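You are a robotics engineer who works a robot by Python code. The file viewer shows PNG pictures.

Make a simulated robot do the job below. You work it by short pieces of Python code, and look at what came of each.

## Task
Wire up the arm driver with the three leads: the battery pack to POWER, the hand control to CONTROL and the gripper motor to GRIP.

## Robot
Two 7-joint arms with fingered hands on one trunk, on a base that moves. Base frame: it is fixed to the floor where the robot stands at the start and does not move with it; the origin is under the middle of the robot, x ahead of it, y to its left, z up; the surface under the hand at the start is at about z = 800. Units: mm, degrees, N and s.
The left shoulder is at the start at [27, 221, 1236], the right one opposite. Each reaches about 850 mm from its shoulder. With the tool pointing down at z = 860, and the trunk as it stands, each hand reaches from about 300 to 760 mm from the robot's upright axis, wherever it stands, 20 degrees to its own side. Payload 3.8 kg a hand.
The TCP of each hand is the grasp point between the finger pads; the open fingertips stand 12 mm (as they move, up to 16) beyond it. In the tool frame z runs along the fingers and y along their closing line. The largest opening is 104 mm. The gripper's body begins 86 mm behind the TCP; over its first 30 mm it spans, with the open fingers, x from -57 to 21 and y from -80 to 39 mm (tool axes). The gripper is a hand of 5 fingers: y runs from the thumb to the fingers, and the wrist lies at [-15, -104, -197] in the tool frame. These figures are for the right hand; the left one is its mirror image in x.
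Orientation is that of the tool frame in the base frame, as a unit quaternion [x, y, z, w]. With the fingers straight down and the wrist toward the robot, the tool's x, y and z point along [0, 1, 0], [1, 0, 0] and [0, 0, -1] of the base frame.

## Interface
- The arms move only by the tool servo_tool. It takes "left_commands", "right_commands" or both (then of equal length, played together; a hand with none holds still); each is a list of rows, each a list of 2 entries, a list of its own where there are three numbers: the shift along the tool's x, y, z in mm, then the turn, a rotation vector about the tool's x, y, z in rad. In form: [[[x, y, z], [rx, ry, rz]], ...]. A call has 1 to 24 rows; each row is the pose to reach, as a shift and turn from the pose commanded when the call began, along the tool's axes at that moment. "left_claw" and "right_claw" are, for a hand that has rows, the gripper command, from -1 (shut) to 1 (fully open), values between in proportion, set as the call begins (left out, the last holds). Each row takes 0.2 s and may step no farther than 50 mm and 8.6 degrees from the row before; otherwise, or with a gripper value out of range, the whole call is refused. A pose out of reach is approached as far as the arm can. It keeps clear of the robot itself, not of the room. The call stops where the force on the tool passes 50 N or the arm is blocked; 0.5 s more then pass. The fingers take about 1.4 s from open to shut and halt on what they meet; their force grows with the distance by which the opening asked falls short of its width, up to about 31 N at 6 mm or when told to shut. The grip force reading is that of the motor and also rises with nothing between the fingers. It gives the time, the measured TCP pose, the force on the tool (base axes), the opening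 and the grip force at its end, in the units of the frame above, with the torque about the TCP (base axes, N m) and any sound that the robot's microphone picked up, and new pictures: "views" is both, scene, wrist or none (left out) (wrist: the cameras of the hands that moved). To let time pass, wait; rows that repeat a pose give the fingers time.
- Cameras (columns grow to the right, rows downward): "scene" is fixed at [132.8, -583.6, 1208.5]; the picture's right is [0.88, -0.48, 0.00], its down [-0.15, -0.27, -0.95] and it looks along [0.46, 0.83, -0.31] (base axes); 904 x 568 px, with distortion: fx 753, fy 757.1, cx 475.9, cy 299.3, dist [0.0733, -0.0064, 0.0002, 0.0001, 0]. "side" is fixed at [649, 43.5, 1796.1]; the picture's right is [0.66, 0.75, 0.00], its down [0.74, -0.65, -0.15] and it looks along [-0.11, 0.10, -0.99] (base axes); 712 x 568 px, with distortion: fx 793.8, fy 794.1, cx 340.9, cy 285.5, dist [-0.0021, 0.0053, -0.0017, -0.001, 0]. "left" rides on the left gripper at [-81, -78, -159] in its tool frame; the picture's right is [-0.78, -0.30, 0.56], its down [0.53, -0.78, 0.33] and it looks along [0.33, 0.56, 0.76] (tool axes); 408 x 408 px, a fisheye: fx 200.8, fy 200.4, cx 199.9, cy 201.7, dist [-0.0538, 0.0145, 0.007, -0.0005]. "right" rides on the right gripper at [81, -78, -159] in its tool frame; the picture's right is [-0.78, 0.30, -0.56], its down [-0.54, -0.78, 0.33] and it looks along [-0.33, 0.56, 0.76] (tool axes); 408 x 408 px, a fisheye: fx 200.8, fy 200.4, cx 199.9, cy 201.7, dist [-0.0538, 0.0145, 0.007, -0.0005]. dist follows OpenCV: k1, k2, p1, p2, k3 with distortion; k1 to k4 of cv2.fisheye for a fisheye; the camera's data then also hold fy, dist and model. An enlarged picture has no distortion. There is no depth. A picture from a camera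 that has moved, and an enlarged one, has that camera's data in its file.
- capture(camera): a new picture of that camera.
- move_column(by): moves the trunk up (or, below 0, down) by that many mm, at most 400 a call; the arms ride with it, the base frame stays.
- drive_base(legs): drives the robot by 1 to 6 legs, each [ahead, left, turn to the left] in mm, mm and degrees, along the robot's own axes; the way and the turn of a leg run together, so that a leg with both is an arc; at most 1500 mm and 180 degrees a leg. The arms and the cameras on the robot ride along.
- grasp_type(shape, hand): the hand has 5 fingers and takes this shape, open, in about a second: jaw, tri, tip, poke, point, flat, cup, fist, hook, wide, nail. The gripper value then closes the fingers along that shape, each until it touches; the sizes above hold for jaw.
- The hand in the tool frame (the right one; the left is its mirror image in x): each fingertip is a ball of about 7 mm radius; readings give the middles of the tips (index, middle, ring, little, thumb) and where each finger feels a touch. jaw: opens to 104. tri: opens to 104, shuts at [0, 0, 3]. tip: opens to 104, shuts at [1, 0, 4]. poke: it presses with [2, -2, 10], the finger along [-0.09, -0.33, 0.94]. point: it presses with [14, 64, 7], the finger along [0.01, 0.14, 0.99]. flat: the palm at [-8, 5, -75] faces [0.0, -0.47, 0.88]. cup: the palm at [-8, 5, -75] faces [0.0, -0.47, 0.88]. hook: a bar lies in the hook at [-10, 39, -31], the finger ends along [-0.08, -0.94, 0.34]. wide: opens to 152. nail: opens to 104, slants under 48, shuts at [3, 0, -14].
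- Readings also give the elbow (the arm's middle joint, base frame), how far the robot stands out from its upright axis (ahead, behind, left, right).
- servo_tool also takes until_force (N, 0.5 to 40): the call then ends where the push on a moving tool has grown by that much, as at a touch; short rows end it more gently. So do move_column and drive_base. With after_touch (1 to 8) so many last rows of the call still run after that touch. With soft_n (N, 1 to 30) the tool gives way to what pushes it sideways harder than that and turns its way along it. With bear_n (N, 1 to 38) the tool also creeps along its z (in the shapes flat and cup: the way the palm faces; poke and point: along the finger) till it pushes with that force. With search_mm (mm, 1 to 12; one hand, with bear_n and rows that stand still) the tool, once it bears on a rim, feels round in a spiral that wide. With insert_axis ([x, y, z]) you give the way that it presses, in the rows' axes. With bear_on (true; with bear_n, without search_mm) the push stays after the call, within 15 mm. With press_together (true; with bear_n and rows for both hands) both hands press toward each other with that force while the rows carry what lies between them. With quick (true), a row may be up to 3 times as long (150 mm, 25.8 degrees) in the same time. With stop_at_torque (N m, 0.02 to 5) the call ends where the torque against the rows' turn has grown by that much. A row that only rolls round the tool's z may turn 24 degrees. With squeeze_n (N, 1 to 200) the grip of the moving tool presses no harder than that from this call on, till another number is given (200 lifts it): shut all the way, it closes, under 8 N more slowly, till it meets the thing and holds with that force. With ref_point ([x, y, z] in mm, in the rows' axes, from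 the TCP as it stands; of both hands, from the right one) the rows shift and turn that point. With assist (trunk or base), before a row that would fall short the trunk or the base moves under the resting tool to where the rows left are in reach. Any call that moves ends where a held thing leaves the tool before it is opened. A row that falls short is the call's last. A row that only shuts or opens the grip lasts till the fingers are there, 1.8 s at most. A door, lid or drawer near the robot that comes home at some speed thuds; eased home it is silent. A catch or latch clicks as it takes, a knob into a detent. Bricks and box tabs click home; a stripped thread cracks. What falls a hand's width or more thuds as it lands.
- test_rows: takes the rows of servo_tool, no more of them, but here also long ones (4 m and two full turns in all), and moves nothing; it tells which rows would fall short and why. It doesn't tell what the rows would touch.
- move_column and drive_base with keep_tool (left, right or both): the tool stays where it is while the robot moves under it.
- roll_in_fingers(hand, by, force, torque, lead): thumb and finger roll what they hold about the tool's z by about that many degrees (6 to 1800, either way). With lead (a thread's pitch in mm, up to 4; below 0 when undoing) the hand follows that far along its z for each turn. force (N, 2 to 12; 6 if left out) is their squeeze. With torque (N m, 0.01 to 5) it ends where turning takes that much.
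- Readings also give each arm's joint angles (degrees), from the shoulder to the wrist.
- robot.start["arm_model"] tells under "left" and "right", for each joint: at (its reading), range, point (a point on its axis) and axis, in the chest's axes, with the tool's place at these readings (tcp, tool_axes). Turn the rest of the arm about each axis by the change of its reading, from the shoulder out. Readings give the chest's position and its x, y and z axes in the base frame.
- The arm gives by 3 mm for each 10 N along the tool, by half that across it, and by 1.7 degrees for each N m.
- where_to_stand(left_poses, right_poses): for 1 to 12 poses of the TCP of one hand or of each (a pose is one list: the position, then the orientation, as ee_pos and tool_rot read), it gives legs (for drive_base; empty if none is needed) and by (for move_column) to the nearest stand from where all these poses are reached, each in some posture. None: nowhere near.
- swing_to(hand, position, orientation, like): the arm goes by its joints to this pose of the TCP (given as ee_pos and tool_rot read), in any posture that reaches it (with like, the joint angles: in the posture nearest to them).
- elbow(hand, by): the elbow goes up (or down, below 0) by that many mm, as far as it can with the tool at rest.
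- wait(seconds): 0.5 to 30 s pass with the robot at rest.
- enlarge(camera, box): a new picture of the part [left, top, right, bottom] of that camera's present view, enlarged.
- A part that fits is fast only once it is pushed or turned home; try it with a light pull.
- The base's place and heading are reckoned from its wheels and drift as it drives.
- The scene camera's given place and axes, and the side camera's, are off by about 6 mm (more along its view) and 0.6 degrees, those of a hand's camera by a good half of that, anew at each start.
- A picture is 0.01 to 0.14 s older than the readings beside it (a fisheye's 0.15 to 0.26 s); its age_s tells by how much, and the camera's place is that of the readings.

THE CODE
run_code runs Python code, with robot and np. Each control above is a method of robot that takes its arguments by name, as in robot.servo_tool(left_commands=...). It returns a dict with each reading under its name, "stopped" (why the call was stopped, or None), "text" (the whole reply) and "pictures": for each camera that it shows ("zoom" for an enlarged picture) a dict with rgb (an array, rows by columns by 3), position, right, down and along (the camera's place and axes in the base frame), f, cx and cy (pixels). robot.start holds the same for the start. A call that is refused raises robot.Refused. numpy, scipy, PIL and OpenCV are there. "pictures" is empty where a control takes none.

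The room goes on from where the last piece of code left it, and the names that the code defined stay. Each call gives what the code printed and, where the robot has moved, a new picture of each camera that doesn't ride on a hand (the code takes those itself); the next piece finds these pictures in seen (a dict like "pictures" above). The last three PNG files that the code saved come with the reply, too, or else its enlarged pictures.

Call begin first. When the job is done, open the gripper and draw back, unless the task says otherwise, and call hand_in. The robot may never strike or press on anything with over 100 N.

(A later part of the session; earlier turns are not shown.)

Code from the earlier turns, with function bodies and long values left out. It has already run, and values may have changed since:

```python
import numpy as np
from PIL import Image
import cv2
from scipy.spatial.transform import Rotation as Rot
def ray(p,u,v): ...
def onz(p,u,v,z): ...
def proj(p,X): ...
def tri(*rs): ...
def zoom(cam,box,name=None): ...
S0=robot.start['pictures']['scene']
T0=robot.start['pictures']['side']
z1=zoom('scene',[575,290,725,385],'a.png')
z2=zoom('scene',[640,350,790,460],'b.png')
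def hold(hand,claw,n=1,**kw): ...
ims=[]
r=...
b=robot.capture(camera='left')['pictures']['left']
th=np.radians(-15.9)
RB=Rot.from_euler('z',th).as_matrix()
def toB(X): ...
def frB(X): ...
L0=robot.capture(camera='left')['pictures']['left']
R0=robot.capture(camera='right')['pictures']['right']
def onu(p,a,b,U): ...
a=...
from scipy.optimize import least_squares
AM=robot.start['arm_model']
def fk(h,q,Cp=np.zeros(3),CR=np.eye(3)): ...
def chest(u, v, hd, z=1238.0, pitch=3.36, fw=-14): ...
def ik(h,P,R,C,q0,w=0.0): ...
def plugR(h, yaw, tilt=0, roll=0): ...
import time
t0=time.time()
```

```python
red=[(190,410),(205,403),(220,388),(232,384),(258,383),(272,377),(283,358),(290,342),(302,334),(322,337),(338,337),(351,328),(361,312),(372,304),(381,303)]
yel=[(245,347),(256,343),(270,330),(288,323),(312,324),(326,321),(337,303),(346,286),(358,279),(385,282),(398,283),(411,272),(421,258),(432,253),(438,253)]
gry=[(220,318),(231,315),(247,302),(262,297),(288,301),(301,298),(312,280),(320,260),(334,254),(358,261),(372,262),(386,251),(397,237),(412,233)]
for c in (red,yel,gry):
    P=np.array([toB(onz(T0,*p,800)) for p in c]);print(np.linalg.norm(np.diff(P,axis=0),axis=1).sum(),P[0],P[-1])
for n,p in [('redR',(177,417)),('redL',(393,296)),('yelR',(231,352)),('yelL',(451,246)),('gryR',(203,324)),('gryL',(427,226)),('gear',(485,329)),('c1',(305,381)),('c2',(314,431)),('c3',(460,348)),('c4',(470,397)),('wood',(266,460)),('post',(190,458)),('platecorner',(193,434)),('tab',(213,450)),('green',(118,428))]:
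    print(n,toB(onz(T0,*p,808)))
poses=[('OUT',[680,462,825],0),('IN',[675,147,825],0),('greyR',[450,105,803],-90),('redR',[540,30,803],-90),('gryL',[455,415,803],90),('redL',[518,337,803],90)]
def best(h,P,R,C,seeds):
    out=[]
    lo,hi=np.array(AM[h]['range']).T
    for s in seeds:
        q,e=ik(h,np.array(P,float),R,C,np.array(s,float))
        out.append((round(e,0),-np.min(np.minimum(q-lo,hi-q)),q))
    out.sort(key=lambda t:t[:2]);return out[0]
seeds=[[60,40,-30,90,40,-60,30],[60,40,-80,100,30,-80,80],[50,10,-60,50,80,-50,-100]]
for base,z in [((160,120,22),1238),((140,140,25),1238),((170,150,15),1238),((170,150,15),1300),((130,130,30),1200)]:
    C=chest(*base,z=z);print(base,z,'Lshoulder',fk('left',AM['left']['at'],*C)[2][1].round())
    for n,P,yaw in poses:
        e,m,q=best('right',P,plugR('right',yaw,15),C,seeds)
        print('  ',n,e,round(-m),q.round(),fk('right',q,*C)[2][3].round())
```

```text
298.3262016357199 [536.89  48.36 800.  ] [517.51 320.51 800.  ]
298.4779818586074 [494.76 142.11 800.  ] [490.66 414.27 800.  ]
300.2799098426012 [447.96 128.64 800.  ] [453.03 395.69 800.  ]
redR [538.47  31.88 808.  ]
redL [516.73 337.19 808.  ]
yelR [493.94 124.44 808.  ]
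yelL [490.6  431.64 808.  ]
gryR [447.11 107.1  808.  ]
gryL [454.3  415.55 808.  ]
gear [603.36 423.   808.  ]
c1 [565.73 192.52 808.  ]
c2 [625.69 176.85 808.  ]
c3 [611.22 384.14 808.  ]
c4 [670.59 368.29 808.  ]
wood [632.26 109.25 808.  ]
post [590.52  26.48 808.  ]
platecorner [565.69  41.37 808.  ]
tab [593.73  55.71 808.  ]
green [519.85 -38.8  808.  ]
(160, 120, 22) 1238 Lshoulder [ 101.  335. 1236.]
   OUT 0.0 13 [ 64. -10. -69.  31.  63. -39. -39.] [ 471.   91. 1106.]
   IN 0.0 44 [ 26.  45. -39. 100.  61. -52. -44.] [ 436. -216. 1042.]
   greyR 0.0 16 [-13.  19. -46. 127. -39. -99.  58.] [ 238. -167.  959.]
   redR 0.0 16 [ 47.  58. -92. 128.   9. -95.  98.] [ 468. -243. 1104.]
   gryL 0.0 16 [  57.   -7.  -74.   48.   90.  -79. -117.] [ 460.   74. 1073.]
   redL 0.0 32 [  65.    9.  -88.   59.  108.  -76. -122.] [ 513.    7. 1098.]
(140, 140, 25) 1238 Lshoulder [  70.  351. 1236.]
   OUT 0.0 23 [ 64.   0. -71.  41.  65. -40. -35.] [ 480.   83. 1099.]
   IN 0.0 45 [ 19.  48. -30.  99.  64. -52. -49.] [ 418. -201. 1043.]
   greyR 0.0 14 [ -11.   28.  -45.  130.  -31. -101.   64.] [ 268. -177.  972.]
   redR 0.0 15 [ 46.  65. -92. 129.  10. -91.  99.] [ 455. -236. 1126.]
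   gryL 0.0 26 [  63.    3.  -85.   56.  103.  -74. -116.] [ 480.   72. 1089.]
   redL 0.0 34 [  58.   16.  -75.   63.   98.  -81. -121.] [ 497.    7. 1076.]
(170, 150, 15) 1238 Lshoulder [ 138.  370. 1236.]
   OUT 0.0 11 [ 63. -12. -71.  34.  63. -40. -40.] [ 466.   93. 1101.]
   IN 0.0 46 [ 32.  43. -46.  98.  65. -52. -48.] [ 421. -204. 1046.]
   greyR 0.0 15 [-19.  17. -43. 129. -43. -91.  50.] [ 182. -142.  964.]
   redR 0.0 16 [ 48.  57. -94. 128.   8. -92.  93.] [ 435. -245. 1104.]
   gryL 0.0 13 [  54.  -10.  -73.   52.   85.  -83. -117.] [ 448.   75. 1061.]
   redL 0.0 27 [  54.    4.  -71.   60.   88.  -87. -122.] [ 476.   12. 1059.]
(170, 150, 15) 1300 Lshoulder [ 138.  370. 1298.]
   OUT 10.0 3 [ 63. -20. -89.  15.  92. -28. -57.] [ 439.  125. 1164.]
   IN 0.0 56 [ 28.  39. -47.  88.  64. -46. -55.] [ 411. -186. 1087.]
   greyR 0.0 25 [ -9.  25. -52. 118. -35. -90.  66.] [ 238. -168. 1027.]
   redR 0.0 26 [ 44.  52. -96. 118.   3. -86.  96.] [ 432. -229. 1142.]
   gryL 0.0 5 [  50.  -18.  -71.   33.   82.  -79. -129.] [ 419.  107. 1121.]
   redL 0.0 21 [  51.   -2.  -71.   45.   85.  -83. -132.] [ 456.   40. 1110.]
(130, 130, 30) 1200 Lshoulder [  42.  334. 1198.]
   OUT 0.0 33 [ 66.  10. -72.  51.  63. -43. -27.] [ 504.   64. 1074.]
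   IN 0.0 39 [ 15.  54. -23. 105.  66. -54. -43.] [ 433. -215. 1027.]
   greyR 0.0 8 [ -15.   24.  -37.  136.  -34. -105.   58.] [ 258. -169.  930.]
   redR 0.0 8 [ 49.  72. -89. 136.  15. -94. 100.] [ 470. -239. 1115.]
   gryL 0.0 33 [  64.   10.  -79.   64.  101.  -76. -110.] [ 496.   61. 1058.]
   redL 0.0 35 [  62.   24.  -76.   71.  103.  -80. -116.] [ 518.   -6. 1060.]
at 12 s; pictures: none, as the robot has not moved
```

```python
for p in [(262,150),(278,160),(250,115),(200,80),(150,68),(20,210),(50,290),(100,312),(220,235),(262,205)]:
    print(p,toB(onz(T0,*p,200)))
print('leg',tri(ray(S0,435,560),ray(R0,(917-816)/2,420/2)), toB(onz(R0,(917-816)/2,420/2,0)))
print('link',[toB(onz(T0,*p,zz)) for p in [(180,135),(130,60),(70,220)] for zz in (350,600)])
C0=(toB(robot.start['chest position']),RB.T@np.array(robot.start['chest axes']).T)
C1=chest(145,135,26)
def body(h,q,C):
    P,T,pts=fk(h,q,*C);s=1 if h=='right' else -1
    ex=np.array([[81*s,-78,-159],[0,65,5],[0,-65,5],[-58*s,60,-20],[-58*s,40,-100]])@T.T+P
    return P,T,pts,ex
q0=np.array(AM['left']['at'])
for q1 in ([0,10,-25,135,0,0,0],[0,10,-25,135,45,-30,24],[-5,10,-30,135,45,-60,24],[0,10,-25,135,0,-40,0],[0,10,-25,135,0,40,0]):
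    q1=np.array(q1,float)
    P,T,pts,ex=body('left',q1,C1)
    print(q1,'TCP',P.round(),'z',T[:,2],'y',T[:,1],'elbow',pts[3].round(),'wrist',pts[5].round(),'cam',ex[0].round())
    print('   path max v',max(max(body('left',q0+(q1-q0)*t,C0)[3][:,1].max(),body('left',q0+(q1-q0)*t,C0)[2][:,1].max()) for t in np.linspace(0,1,11)))
```

```text
(262, 150) [ 64.66 296.38 200.  ]
(278, 160) [ 98.52 317.56 200.  ]
(250, 115) [-15.46 305.17 200.  ]
(200, 80) [-130.88  241.44  200.  ]
(150, 68) [-200.45  156.46  200.  ]
(20, 210) [ -31.08 -207.73  200.  ]
(50, 290) [ 149.65 -214.94  200.  ]
(100, 312) [ 234.38 -140.59  200.  ]
(220, 235) [192.58 143.51 200.  ]
(262, 205) [171.83 247.62 200.  ]
leg (array([468.94, 167.48, 586.03]), [13.98, 13.98]) [442.81 482.48   0.  ]
link [array([ 23.04, 160.88, 350.  ]), array([124.9 , 171.04, 600.  ]), array([-155.33,  134.04,  350.  ]), array([-22.63, 148.84, 600.  ]), array([ 86.79, -90.49, 350.  ]), array([177.63, -36.88, 600.  ])]
[  0.  10. -25. 135.   0.   0.   0.] TCP [ 537.  333. 1225.] z [1.   0.   0.01] y [-0.01 -0.13  0.99] elbow [ 63. 384. 945.] wrist [ 341.  361. 1121.] cam [ 379.  263. 1135.]
   path max v 496.7438341719668
[  0.  10. -25. 135.  45. -30.  24.] TCP [ 527.  243. 1155.] z [ 0.61 -0.77 -0.2 ] y [0.7  0.39 0.6 ] elbow [ 63. 384. 945.] wrist [ 341.  361. 1121.] cam [ 346.  294. 1203.]
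   path max v 496.7438341719668
[ -5.  10. -30. 135.  45. -60.  24.] TCP [ 456.  161. 1028.] z [ 0.14 -0.83 -0.53] y [0.97 0.01 0.23] elbow [ 40. 370. 945.] wrist [ 330.  332. 1097.] cam [ 343.  248. 1161.]
   path max v 496.7438341719668
[  0.  10. -25. 135.   0. -40.   0.] TCP [ 560.  353. 1075.] z [ 0.77  0.09 -0.63] y [ 0.63 -0.1   0.77] elbow [ 63. 384. 945.] wrist [ 341.  361. 1121.] cam [ 388.  267. 1104.]
   path max v 496.7438341719668
[  0.  10. -25. 135.   0.  40.   0.] TCP [ 422.  319. 1325.] z [ 0.76 -0.08  0.65] y [-0.65 -0.1   0.75] elbow [ 63. 384. 945.] wrist [ 341.  361. 1121.] cam [ 353.  260. 1153.]
   path max v 496.7438341719668
at 12 s; pictures: none, as the robot has not moved
```

```python
def Cnow(r): return (np.array(r['chest position']),np.array(r['chest axes']).T)
qL=np.array([-15,10,-25,136,0,50,0.])
P,T,pts,ex=body('left',qL,C1);print(P,pts[3],pts[5])
P,T,pts=fk('left',qL,*Cnow(r))
r=robot.swing_to(hand='left',position=P.tolist(),orientation=Rot.from_matrix(T).as_quat().tolist(),like=qL.tolist())
print(r['text'])
```

```text
[ 394.54  324.98 1269.15] [ -4.85 350.57 952.5 ] [ 304.46  344.47 1065.37]
Traceback (most recent call last):
  File "code9", line 6, in <module>
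    r=robot.swing_to(hand='left',position=P.tolist(),orientation=Rot.from_matrix(T).as_quat().tolist(),like=qL.tolist())
Refused: it found no way there; nothing moved
at 12 s; pictures: scene, side
```

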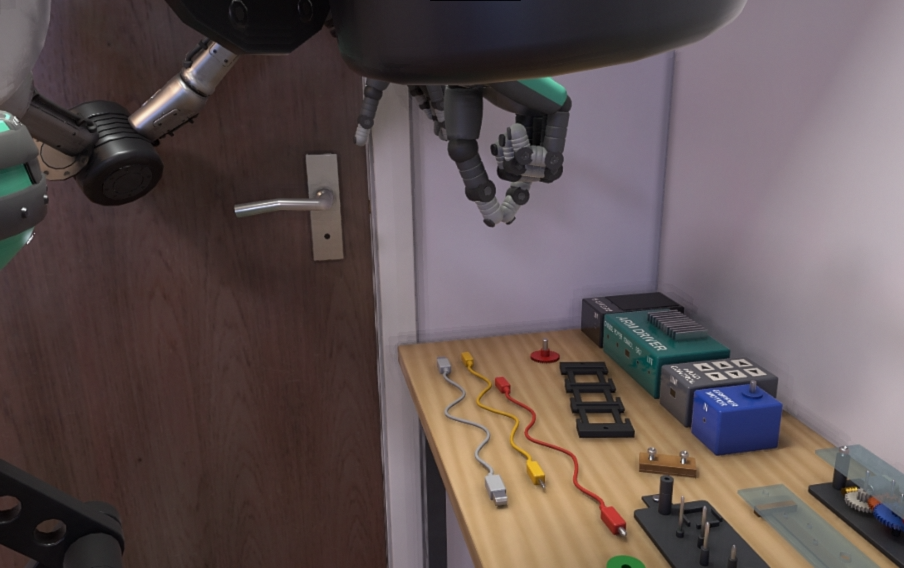

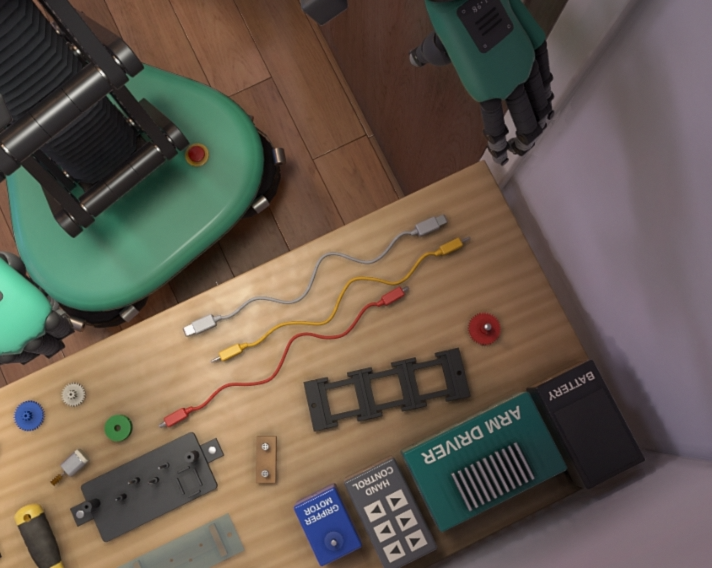

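```python
ST={'r':r}
def upd(r): ST['r']=r; return r
def pose(h='right'):
    r=ST['r'];return toB(r[h+'_ee_pos']),RB.T@Rot.from_quat(r[h+'_tool_rot']).as_matrix()
def show(r=None,h='right'):
    r=r or ST['r'];P,R=toB(r[h+'_ee_pos']),RB.T@Rot.from_quat(r[h+'_tool_rot']).as_matrix()
    print('t',r['time'],'P',P.round(1),'F',toB(r.get(h+'_mean force',r[h+'_wrist_force'])).round(1),'open',r[h+'_opening'],'gf',r[h+'_grasp_force'],'q',np.round(r[h+'_joint angles']),'stop',r['stopped'])
def mkrows(h,way,step=30,astep=6,start=None):
    P0,R0=start or pose(h);rows=[];Pa,Ra=P0,R0
    for P,R in way:
        P=np.array(P,float);R=Ra if R is None else R
        rv=Rot.from_matrix(Ra.T@R).as_rotvec()
        n=int(max(1,np.ceil(np.linalg.norm(P-Pa)/step),np.ceil(np.degrees(np.linalg.norm(rv))/astep)))
        for i in range(1,n+1):
            Pi=Pa+(P-Pa)*i/n;Ri=Ra@Rot.from_rotvec(rv*i/n).as_matrix()
            rows.append((Pi,Ri))
        Pa,Ra=P,R
    return rows
def rel(rows,P0,R0): return [[(R0.T@(P-P0)).tolist(),Rot.from_matrix(R0.T@R).as_rotvec().tolist()] for P,R in rows]
def path(way,h='right',step=30,astep=6,**kw):
    rows=mkrows(h,way,step,astep);base=pose(h)
    while rows:
        ch,rows=rows[:24],rows[24:]
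        r=upd(robot.servo_tool(**{h+'_commands':rel(ch,*base)},**kw))
        base=ch[-1]
        if r['stopped']: print('STOPPED',r['stopped']);break
        err=np.linalg.norm(pose(h)[0]-ch[-1][0])
        if err>8: print('SHORT',err);print(r['text']);break
    return r
def goto(P,R=None,h='right',**kw): return path([(P,R)],h,**kw)
for t in [0.25,0.5,0.75,1]:
    q=q0+(qL-q0)*t
    P,T,pts=fk('left',q,*Cnow(ST['r']))
    try:
        r=upd(robot.swing_to(hand='left',position=P.tolist(),orientation=Rot.from_matrix(T).as_quat().tolist(),like=q.tolist()))
        show(r,'left');print(toB(r['left_elbow']))
    except robot.Refused as e:
        print(t,e);break
```

```text
t 13.8 P [ 491.2  359.4 1098.9] F [0.8 0.9 0.1] open 103.8 gf 0.0 q [ 46.  53. -32. 115.  40. -67.  34.] stop stopped (left hand): the arm was blocked; the commanded pose is now the measured one
[  44.78  473.9  1114.6 ]
t 16.3 P [ 501.9  208.3 1121.2] F [ 0.7  0.9 -0.2] open 103.8 gf 0.0 q [ 47.  58. -59. 123. -30. -28.  95.] stop stopped (left hand): the arm was blocked (forearm on something outside); the commanded pose is now the measured one
[  30.82  480.22 1118.2 ]
t 17.2 P [ 500.7  206.3 1122.2] F [ 0.6  1.3 -0.2] open 103.8 gf 0.1 q [ 48.  58. -60. 124. -30. -29.  94.] stop stopped (left hand): the arm was blocked (forearm on something outside); the commanded pose is now the measured one
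[  28.83  479.54 1121.1 ]
1 it found no way there; nothing moved
at 17 s; pictures: scene, side
```

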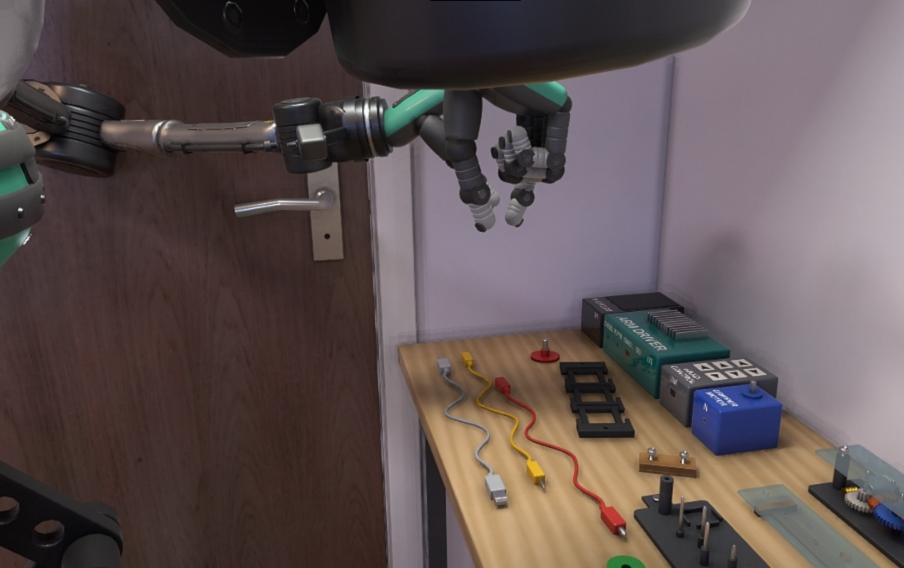

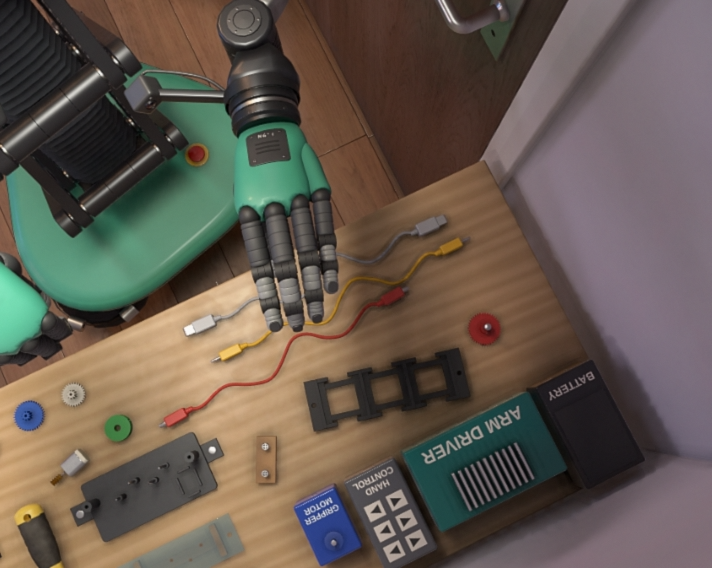

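```python
r=upd(robot.elbow(hand='left',by=-100));print(r['text']);print(toB(r['left_elbow']))
```

```text
time: 18.7
left_ee_pos: [540.1, 62.8, 1120.5]
left_tool_rot: [0.75, 0.437, 0.24, 0.434]
left_wrist_force: [0.1, -0.6, 0.1]
left_torque: [0.0, 0.01, -0.01]
left_opening: 103.8
left_grasp_force: 0.0
left_shape: jaw
left_fingertips: [[-5.4, 57.7, 3.8], [10.4, 58.2, 4.1], [28.6, 60.3, 0.4], [43.0, 56.9, -19.0], [-0.3, -59.0, 2.2]]
left_joint angles: [21.4, 39.4, -28.8, 123.5, 2.1, -22.4, 42.4]
left_elbow: [125.9, 394.2, 1021.9]
right_ee_pos: [418.6, -104.7, 1096.2]
right_tool_rot: [0.708, 0.706, 0.0, 0.0]
right_wrist_force: [0.1, 0.4, -0.2]
right_torque: [0.01, 0.01, 0.0]
right_opening: 8.9
right_grasp_force: 0.0
right_shape: tip
right_fingertips: [[1.0, 12.2, 3.6], [-8.7, -3.3, -47.6], [-25.5, -6.3, -55.5], [-37.5, -7.8, -62.4], [0.1, -12.8, 3.0]]
right_joint angles: [98.6, 52.3, -84.0, 131.5, 62.9, -88.4, 78.6]
right_elbow: [226.2, -431.5, 1258.1]
the left forearm leant on something, up to 21 N
trunk travel left (down, up): [-310.0, 147.0]
robot x, y, heading: [1.9, -3.8, -0.1]
stands out: [593.0, 316.0, 472.0, 493.0]
chest position: [-12.7, -1.5, 1238.0]
chest axes: [[0.9983, 0.0, -0.0579], [0.0, 1.0, 0.0002], [0.0579, -0.0002, 0.9983]]
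stops so far: 3
[  13.09  413.61 1021.9 ]
at 19 s; pictures: scene, side
```

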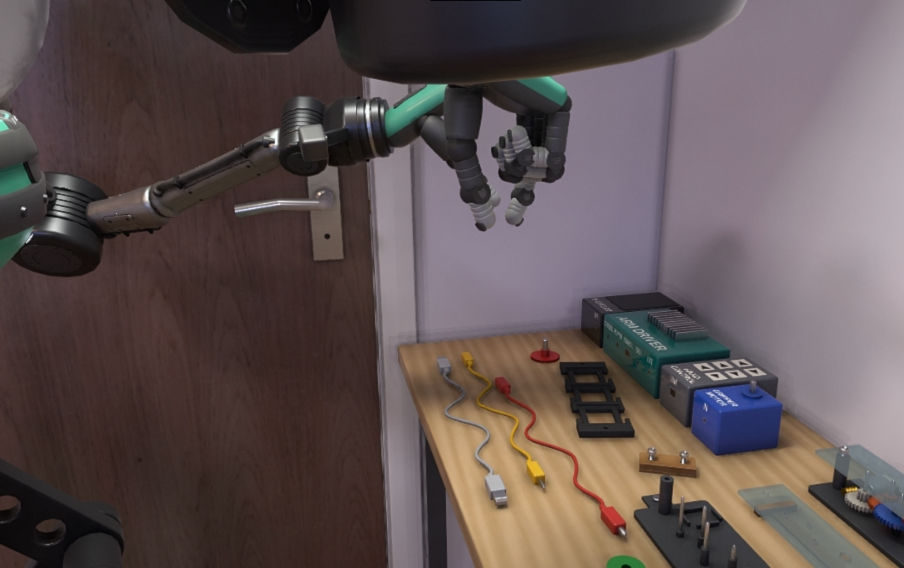

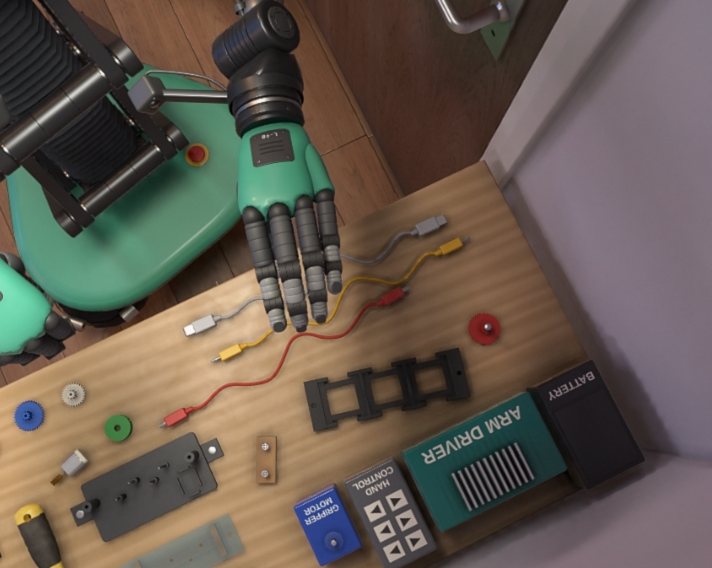

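```python
r=upd(robot.elbow(hand='left',by=-80));show(r,'left');print(toB(r['left_elbow']))
Pt,Tt,_,_=body('left',qL,C0)
rows=mkrows('left',[(Pt,Tt)],step=25,astep=6);print(len(rows),Pt)
t=robot.test_rows(left_commands=rel(rows[:24],*pose('left')));print(t['text'])
```

```text
t 20.1 P [ 502.3  208.1 1120. ] F [ 1.   0.1 -0.9] open 103.8 gf 0.0 q [ 10.  11. -11. 124.  36. -32. -15.] stop None
[ 11.34 286.15 950.8 ]
12 [ 280.77  143.26 1269.36]
every row is in reach
left fingertips at the last pose, as now bent (base frame): [[277.0, 71.0, 1318.0], [285.0, 86.0, 1320.0], [289.0, 103.0, 1318.0], [285.0, 122.0, 1304.0], [344.0, 45.0, 1226.0]]
at 20 s; pictures: scene, side
```

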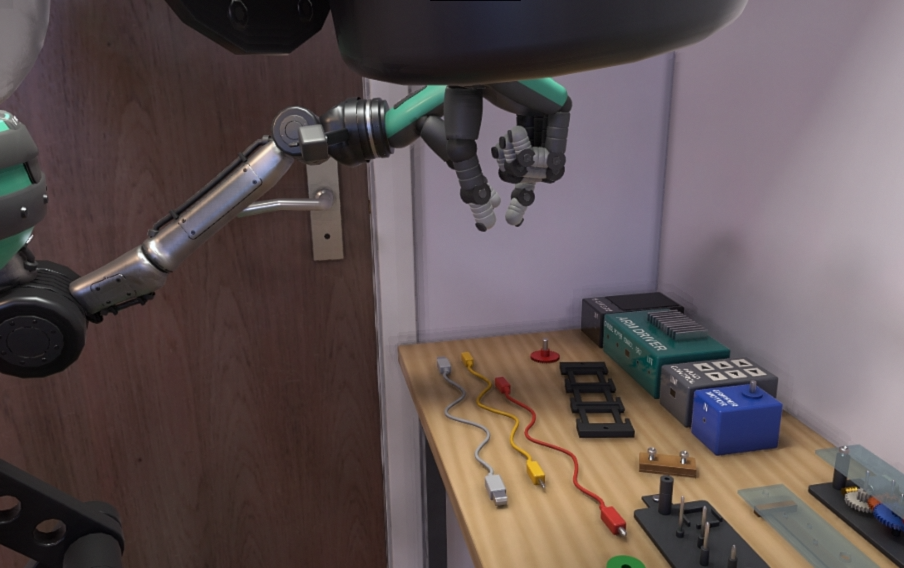

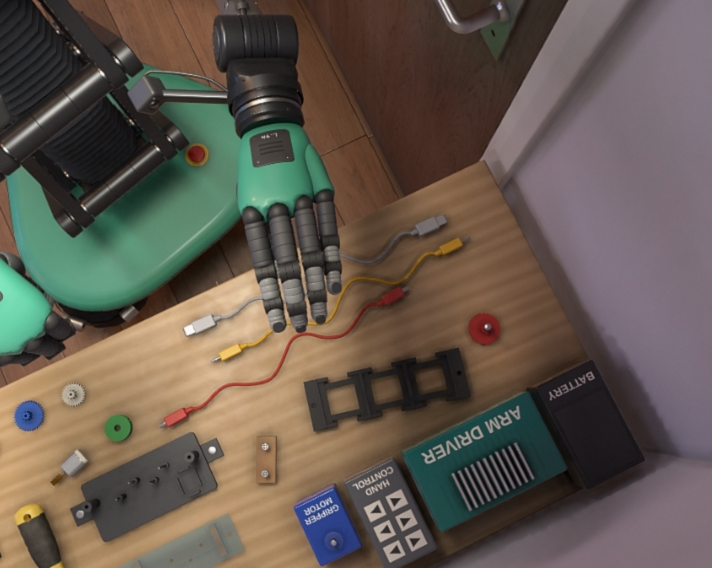

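```python
rows=mkrows('left',[(Pt+[0,50,0],Tt)],step=25,astep=6)
for i in range(1,len(rows)+1,2):
    r=goto(*rows[min(i,len(rows)-1)],h='left')
    e=toB(r['left_elbow']);print(e,r['left_joint angles'])
    if r['stopped'] or e[1]>390: break
show(r,'left');print(r['stands out'])
```

```text
[-33.12 304.27 953.5 ] [2.6, 17.6, -12.1, 129.4, 38.8, -16.0, -15.1]
[-68.3  325.54 964.9 ] [-3.5, 24.4, -14.5, 132.9, 40.5, 2.6, -16.6]
[-90.83 342.94 976.8 ] [-7.3, 29.2, -16.6, 134.9, 38.1, 18.8, -15.6]
[-102.95  350.82  980.4 ] [-9.5, 31.4, -18.4, 136.0, 34.4, 32.9, -14.0]
[-104.09  345.71  983.7 ] [-10.2, 31.0, -20.7, 136.1, 29.7, 44.9, -14.0]
[-98.24 348.52 983.2 ] [-8.5, 30.9, -22.9, 136.6, 26.7, 55.2, -14.0]
t 25.1 P [ 279.7  192.2 1271.1] F [-0.3  0.2 -1.1] open 103.8 gf 0.1 q [ -8.  31. -23. 137.  27.  55. -14.] stop None
[461.0, 316.0, 430.0, 492.0]
at 25 s; pictures: scene, side
```

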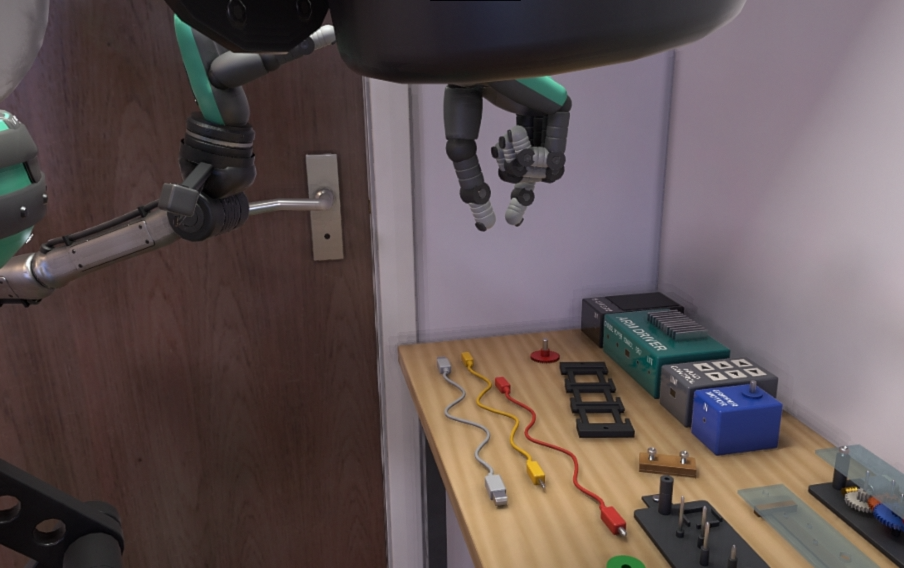

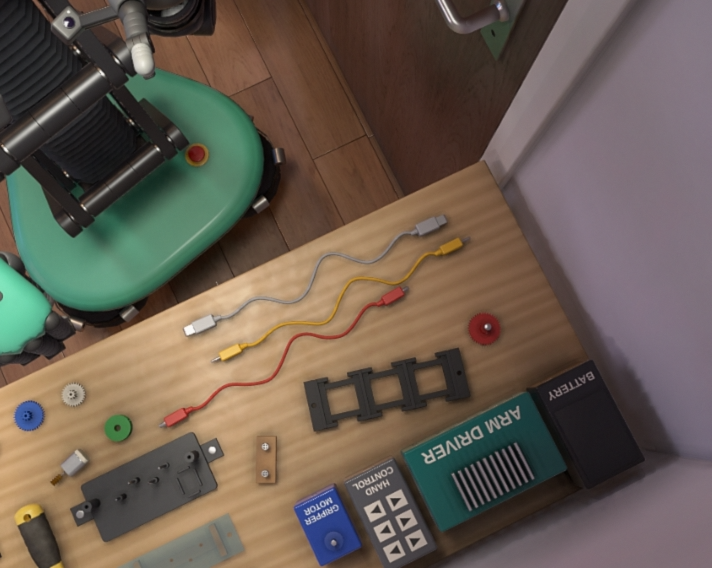

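```python
r=upd(robot.elbow(hand='left',by=-40));show(r,'left');print(toB(r['left_elbow']),r['stands out'])
C1=chest(145,125,26)
for h in ['left','right']:
    P,T,pts,ex=body(h,r[h+'_joint angles'],C1);print(h,P,pts[3],pts[5],ex.round())
print(frB([145,125,0]))
```

```text
t 26.2 P [ 282.2  192.1 1271.4] F [-0.3  0.6  0.5] open 103.8 gf 0.1 q [-16.   9. -14. 136.  -1.  50.  12.] stop None
[-114.69  234.35  956.3 ] [460.0, 316.0, 317.0, 493.0]
left [ 386.97  363.76 1270.4 ] [ -8.65 337.88 953.51] [ 297.04  384.66 1066.69] [[ 308.  288. 1109.]
 [ 351.  364. 1325.]
 [ 431.  364. 1222.]
 [ 336.  422. 1306.]
 [ 285.  425. 1241.]]
right [ 565.17  214.77 1095.81] [ 538.8  -166.02 1257.5 ] [ 478.11  155.61 1293.29] [[ 460.  254. 1255.]
 [ 624.  243. 1091.]
 [ 507.  186. 1091.]
 [ 645.  189. 1116.]
 [ 627.  180. 1196.]]
[173.7   80.49   0.  ]
at 26 s; pictures: scene, side
```

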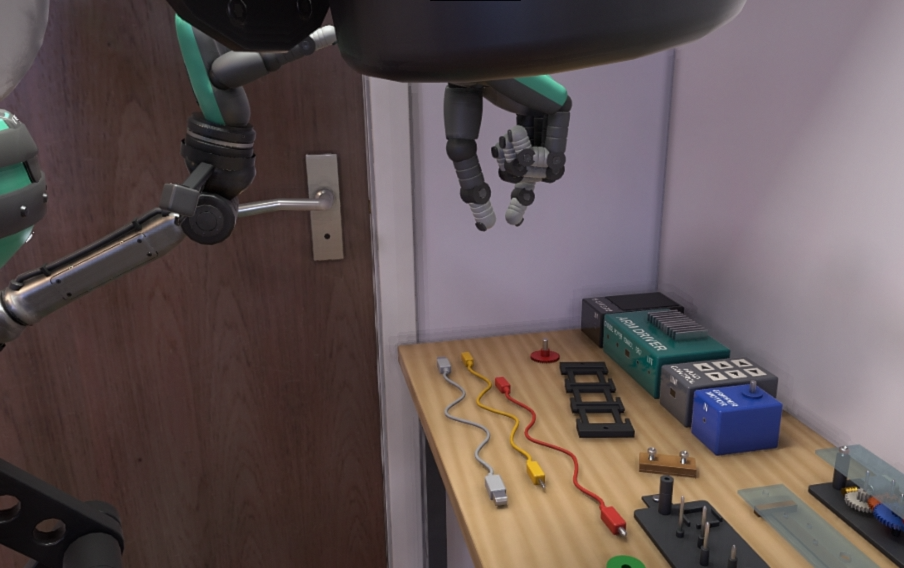

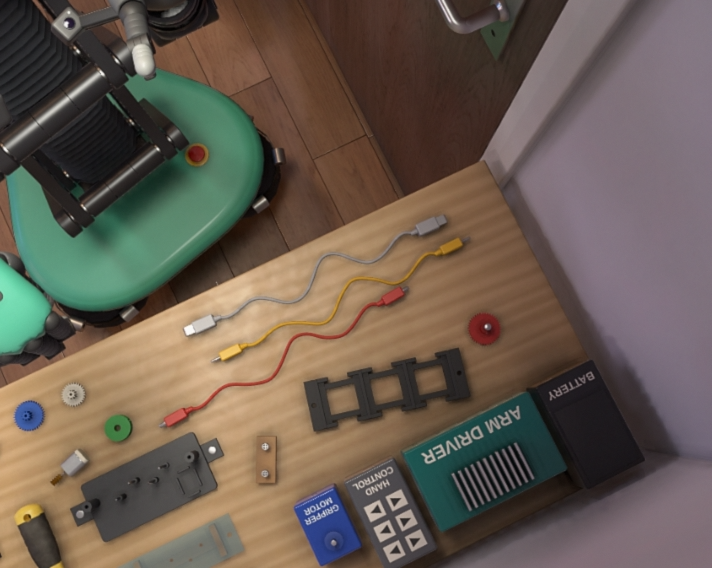

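```python
r=upd(robot.drive_base(legs=[[172,84,0]]));print(r['stopped'],r['robot x, y, heading'])
if not r['stopped']:
    r=upd(robot.drive_base(legs=[[0,0,10]]));print(r['text'])
```

```text
None [169.0, 85.6, 0.0]
time: 29.4
left_ee_pos: [468.9, 249.3, 1271.1]
left_tool_rot: [0.357, 0.251, 0.535, 0.723]
left_wrist_force: [0.1, -0.1, 0.0]
left_torque: [-0.03, -0.02, 0.01]
left_opening: 103.8
left_grasp_force: 0.0
left_shape: jaw
left_fingertips: [[-5.4, 57.7, 3.8], [10.4, 58.2, 4.1], [28.6, 60.3, 0.4], [43.0, 56.9, -19.0], [-0.3, -59.0, 2.2]]
left_joint angles: [-16.3, 9.0, -13.9, 136.5, -0.6, 50.4, 11.9]
left_elbow: [82.5, 330.2, 954.1]
right_ee_pos: [600.1, 56.5, 1097.4]
right_tool_rot: [0.643, 0.765, -0.001, -0.001]
right_wrist_force: [0.4, -0.4, 0.2]
right_torque: [0.02, -0.03, 0.01]
right_opening: 8.9
right_grasp_force: 0.0
right_shape: tip
right_fingertips: [[1.0, 12.2, 3.6], [-8.7, -3.3, -47.6], [-25.5, -6.3, -55.5], [-37.5, -7.8, -62.4], [0.1, -12.8, 3.0]]
right_joint angles: [98.6, 52.2, -84.0, 131.4, 62.9, -88.4, 78.6]
right_elbow: [469.6, -305.8, 1259.7]
trunk travel left (down, up): [-310.0, 146.0]
robot x, y, heading: [170.9, 84.9, 10.1]
stands out: [461.0, 352.0, 348.0, 491.0]
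chest position: [157.7, 82.8, 1239.0]
chest axes: [[0.9832, 0.1731, -0.0581], [-0.1735, 0.9848, -0.0007], [0.0571, 0.0107, 0.9983]]
stops so far: 3
at 29 s; pictures: scene, side
```

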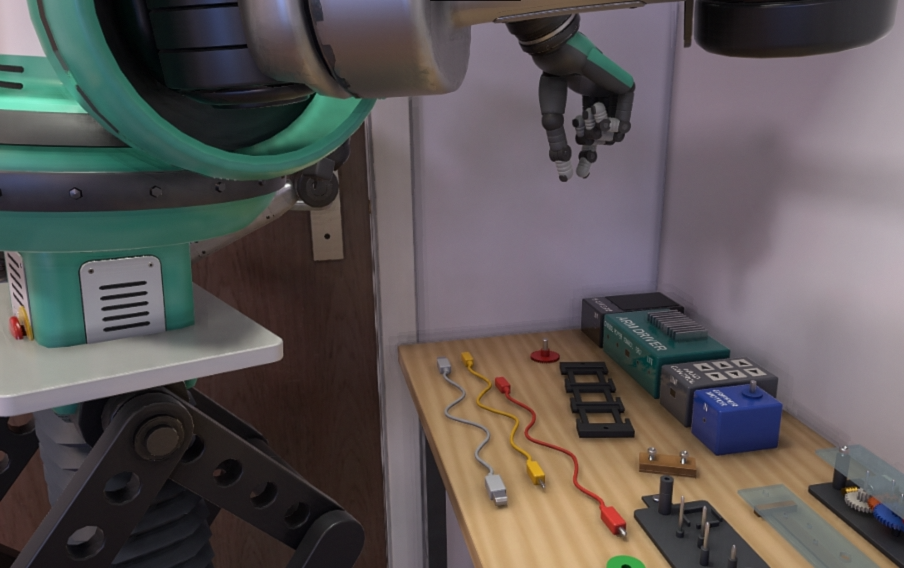

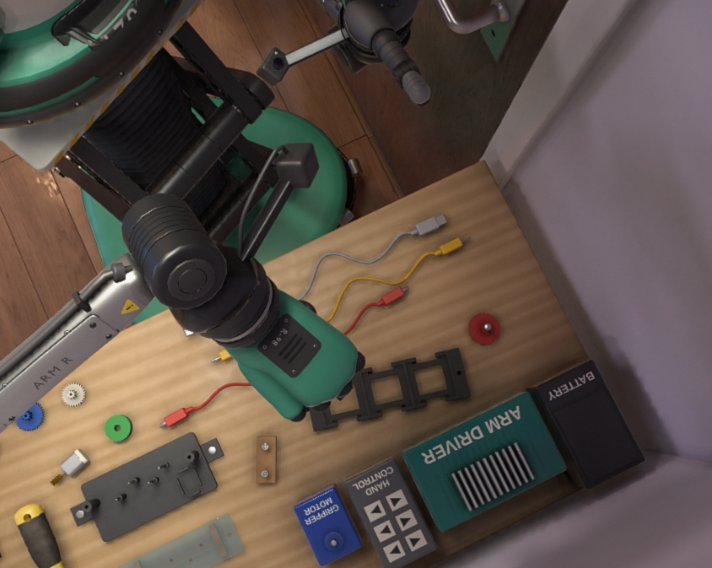

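```python
class Halt(Exception): pass
def path(way,h='right',step=30,astep=6,test=True,ok=False,chunk=24,**kw):
    rows=mkrows(h,way,step,astep);base=pose(h)
    while rows:
        ch,rows=rows[:chunk],rows[chunk:]
        cmd={h+'_commands':rel(ch,*base)}
        if test:
            t=robot.test_rows(**cmd)['text']
            if 'every row is in reach' not in t: print(t);raise Halt('test')
        r=upd(robot.servo_tool(**cmd,**kw))
        base=ch[-1]
        if r['stopped']:
            print('STOPPED',r['stopped'])
            if ok: break
            print(r['text']);raise Halt('stop')
        err=np.linalg.norm(pose(h)[0]-ch[-1][0])
        if (err>8 and not ok) or 'leant' in r['text']: print('SHORT',err);print(r['text']);raise Halt('short')
    return r
def cap(cam='right',name=None,sc=2):
    p=robot.capture(camera=cam)['pictures'][cam]
    if name: Image.fromarray(p['rgb']).resize((p['rgb'].shape[1]*sc,p['rgb'].shape[0]*sc),Image.LANCZOS).save(name)
    return p
r=path([([600,260,1000],plugR('right',-30,10)),([590,320,900],plugR('right',0,15))],chunk=8);show();print(toB(r['right_elbow']))
upd(robot.wait(seconds=0.5))
p=cap('right','a.png')
```

```text
t 33.0 P [591.3 318.9 900. ] F [-0.8  0.1 -0.7] open 9.0 gf 0.0 q [  83.   39. -102.  105.   54.  -40.   12.] stop None
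[ 545.65 -102.12 1186.4 ]
at 33 s; pictures: scene, side, a.png
```

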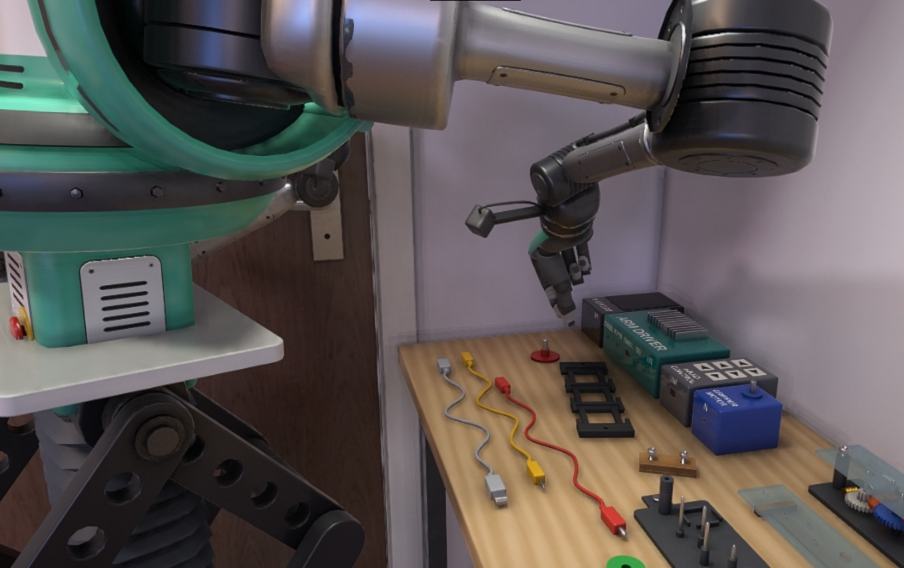

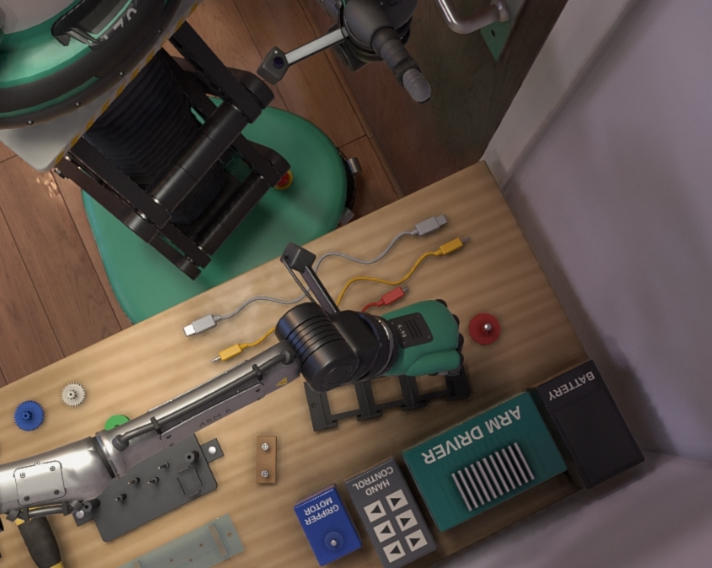

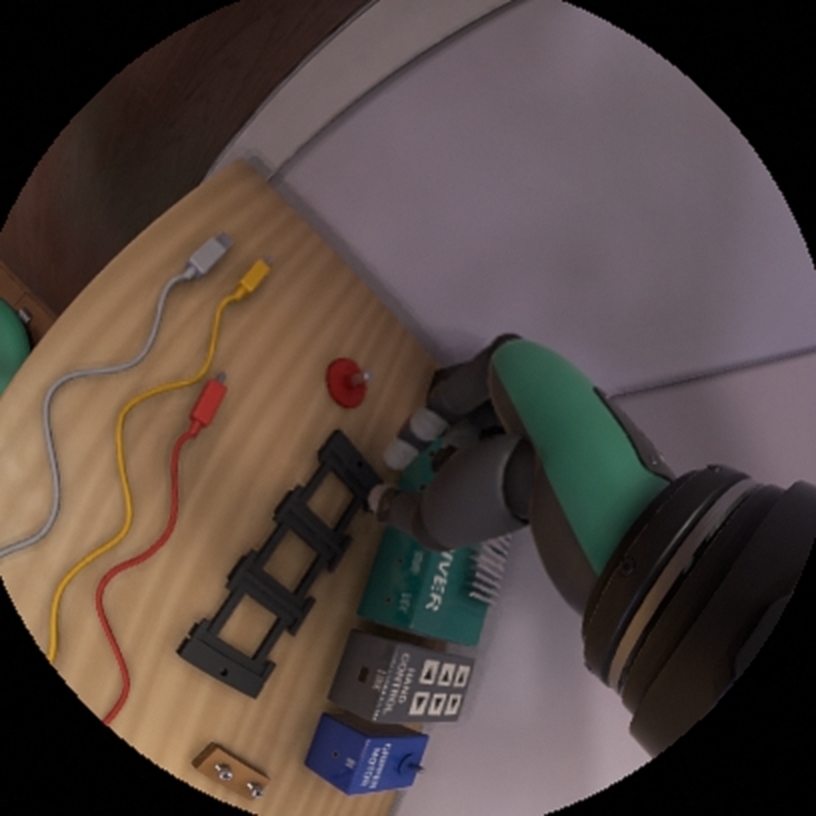

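```python
CAMT=np.array([81,-78,-159.])
def campred(cam):
    if cam=='scene': return S0
    if cam=='side': return T0
    return cap(cam)
def look(cam,PB,half,name=None,p=None):
    # zoom on bench point PB; half = half-size in mm
    p=p or campred(cam);X=frB(PB);c=proj(p,X)[0];d=np.linalg.norm(X-p['position'])
    hp=max(half/d*p['f'],8);H,W=p['rgb'].shape[:2]
    box=[max(0,c[0]-hp),max(0,c[1]-hp),min(W,c[0]+hp),min(H,c[1]+hp)]
    z=zoom(cam,box,name);z['tool']=pose(cam if cam in('left','right') else 'right');z['cam']=cam
    return z
def rectify(p,O,ea,eb,ra,rb,s=8):
    A=np.arange(ra[0],ra[1],1/s);B=np.arange(rb[0],rb[1],1/s)
    G=np.array(O,float)+A[None,:,None]*np.array(ea,float)+B[:,None,None]*np.array(eb,float)
    uv=proj(p,frB(G.reshape(-1,3))).reshape(len(B),len(A),2).astype(np.float32)
    return cv2.remap(p['rgb'],uv[...,0],uv[...,1],cv2.INTER_CUBIC)
r=goto([600,250,880],plugR('right',-45,15));show();upd(robot.wait(seconds=0.5))
p=cap('right','a.png')
z=look('right',[695,380,825],85,'b.png',p)
print({a:b for a,b in z.items() if a!='rgb'},z['rgb'].shape,{a:b for a,b in p.items() if a!='rgb'})
Image.fromarray(rectify(z,[695,0,0],[0,-1,0],[0,0,-1],(-520,-250),(-855,-795),5)).save('c.png')
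```

```text
t 35.4 P [599.  249.1 879.5] F [-0.4 -0.  -0.4] open 9.0 gf 0.1 q [ 73.  42. -96. 114.  27. -72.  62.] stop None
{'position': array([ 517.1,  141.1, 1013.5]), 'right': array([ 0.56, -0.38,  0.74]), 'down': array([-0.38, -0.91, -0.18]), 'along': array([ 0.74, -0.18, -0.65]), 'f': 634.8, 'cx': 229.3, 'cy': 425.7, 'age_s': 0.176, 'tool': (array([599.03, 249.25, 879.3 ]), array([[-0.69,  0.71,  0.18],
       [ 0.68,  0.71, -0.18],
       [-0.26, -0.  , -0.97]])), 'cam': 'right'} (408, 408, 3) {'position': array([ 517.1,  141.1, 1013.5]), 'right': array([ 0.56, -0.38,  0.74]), 'down': array([-0.38, -0.91, -0.18]), 'along': array([ 0.74, -0.18, -0.65]), 'f': 200.8, 'cx': 199.9, 'cy': 201.7, 'fy': 200.4, 'dist': array([-0.05,  0.01,  0.01, -0.  ]), 'model': 'fisheye', 'age_s': 0.176}
at 36 s; pictures: scene, side, a.png, b.png, c.png
```

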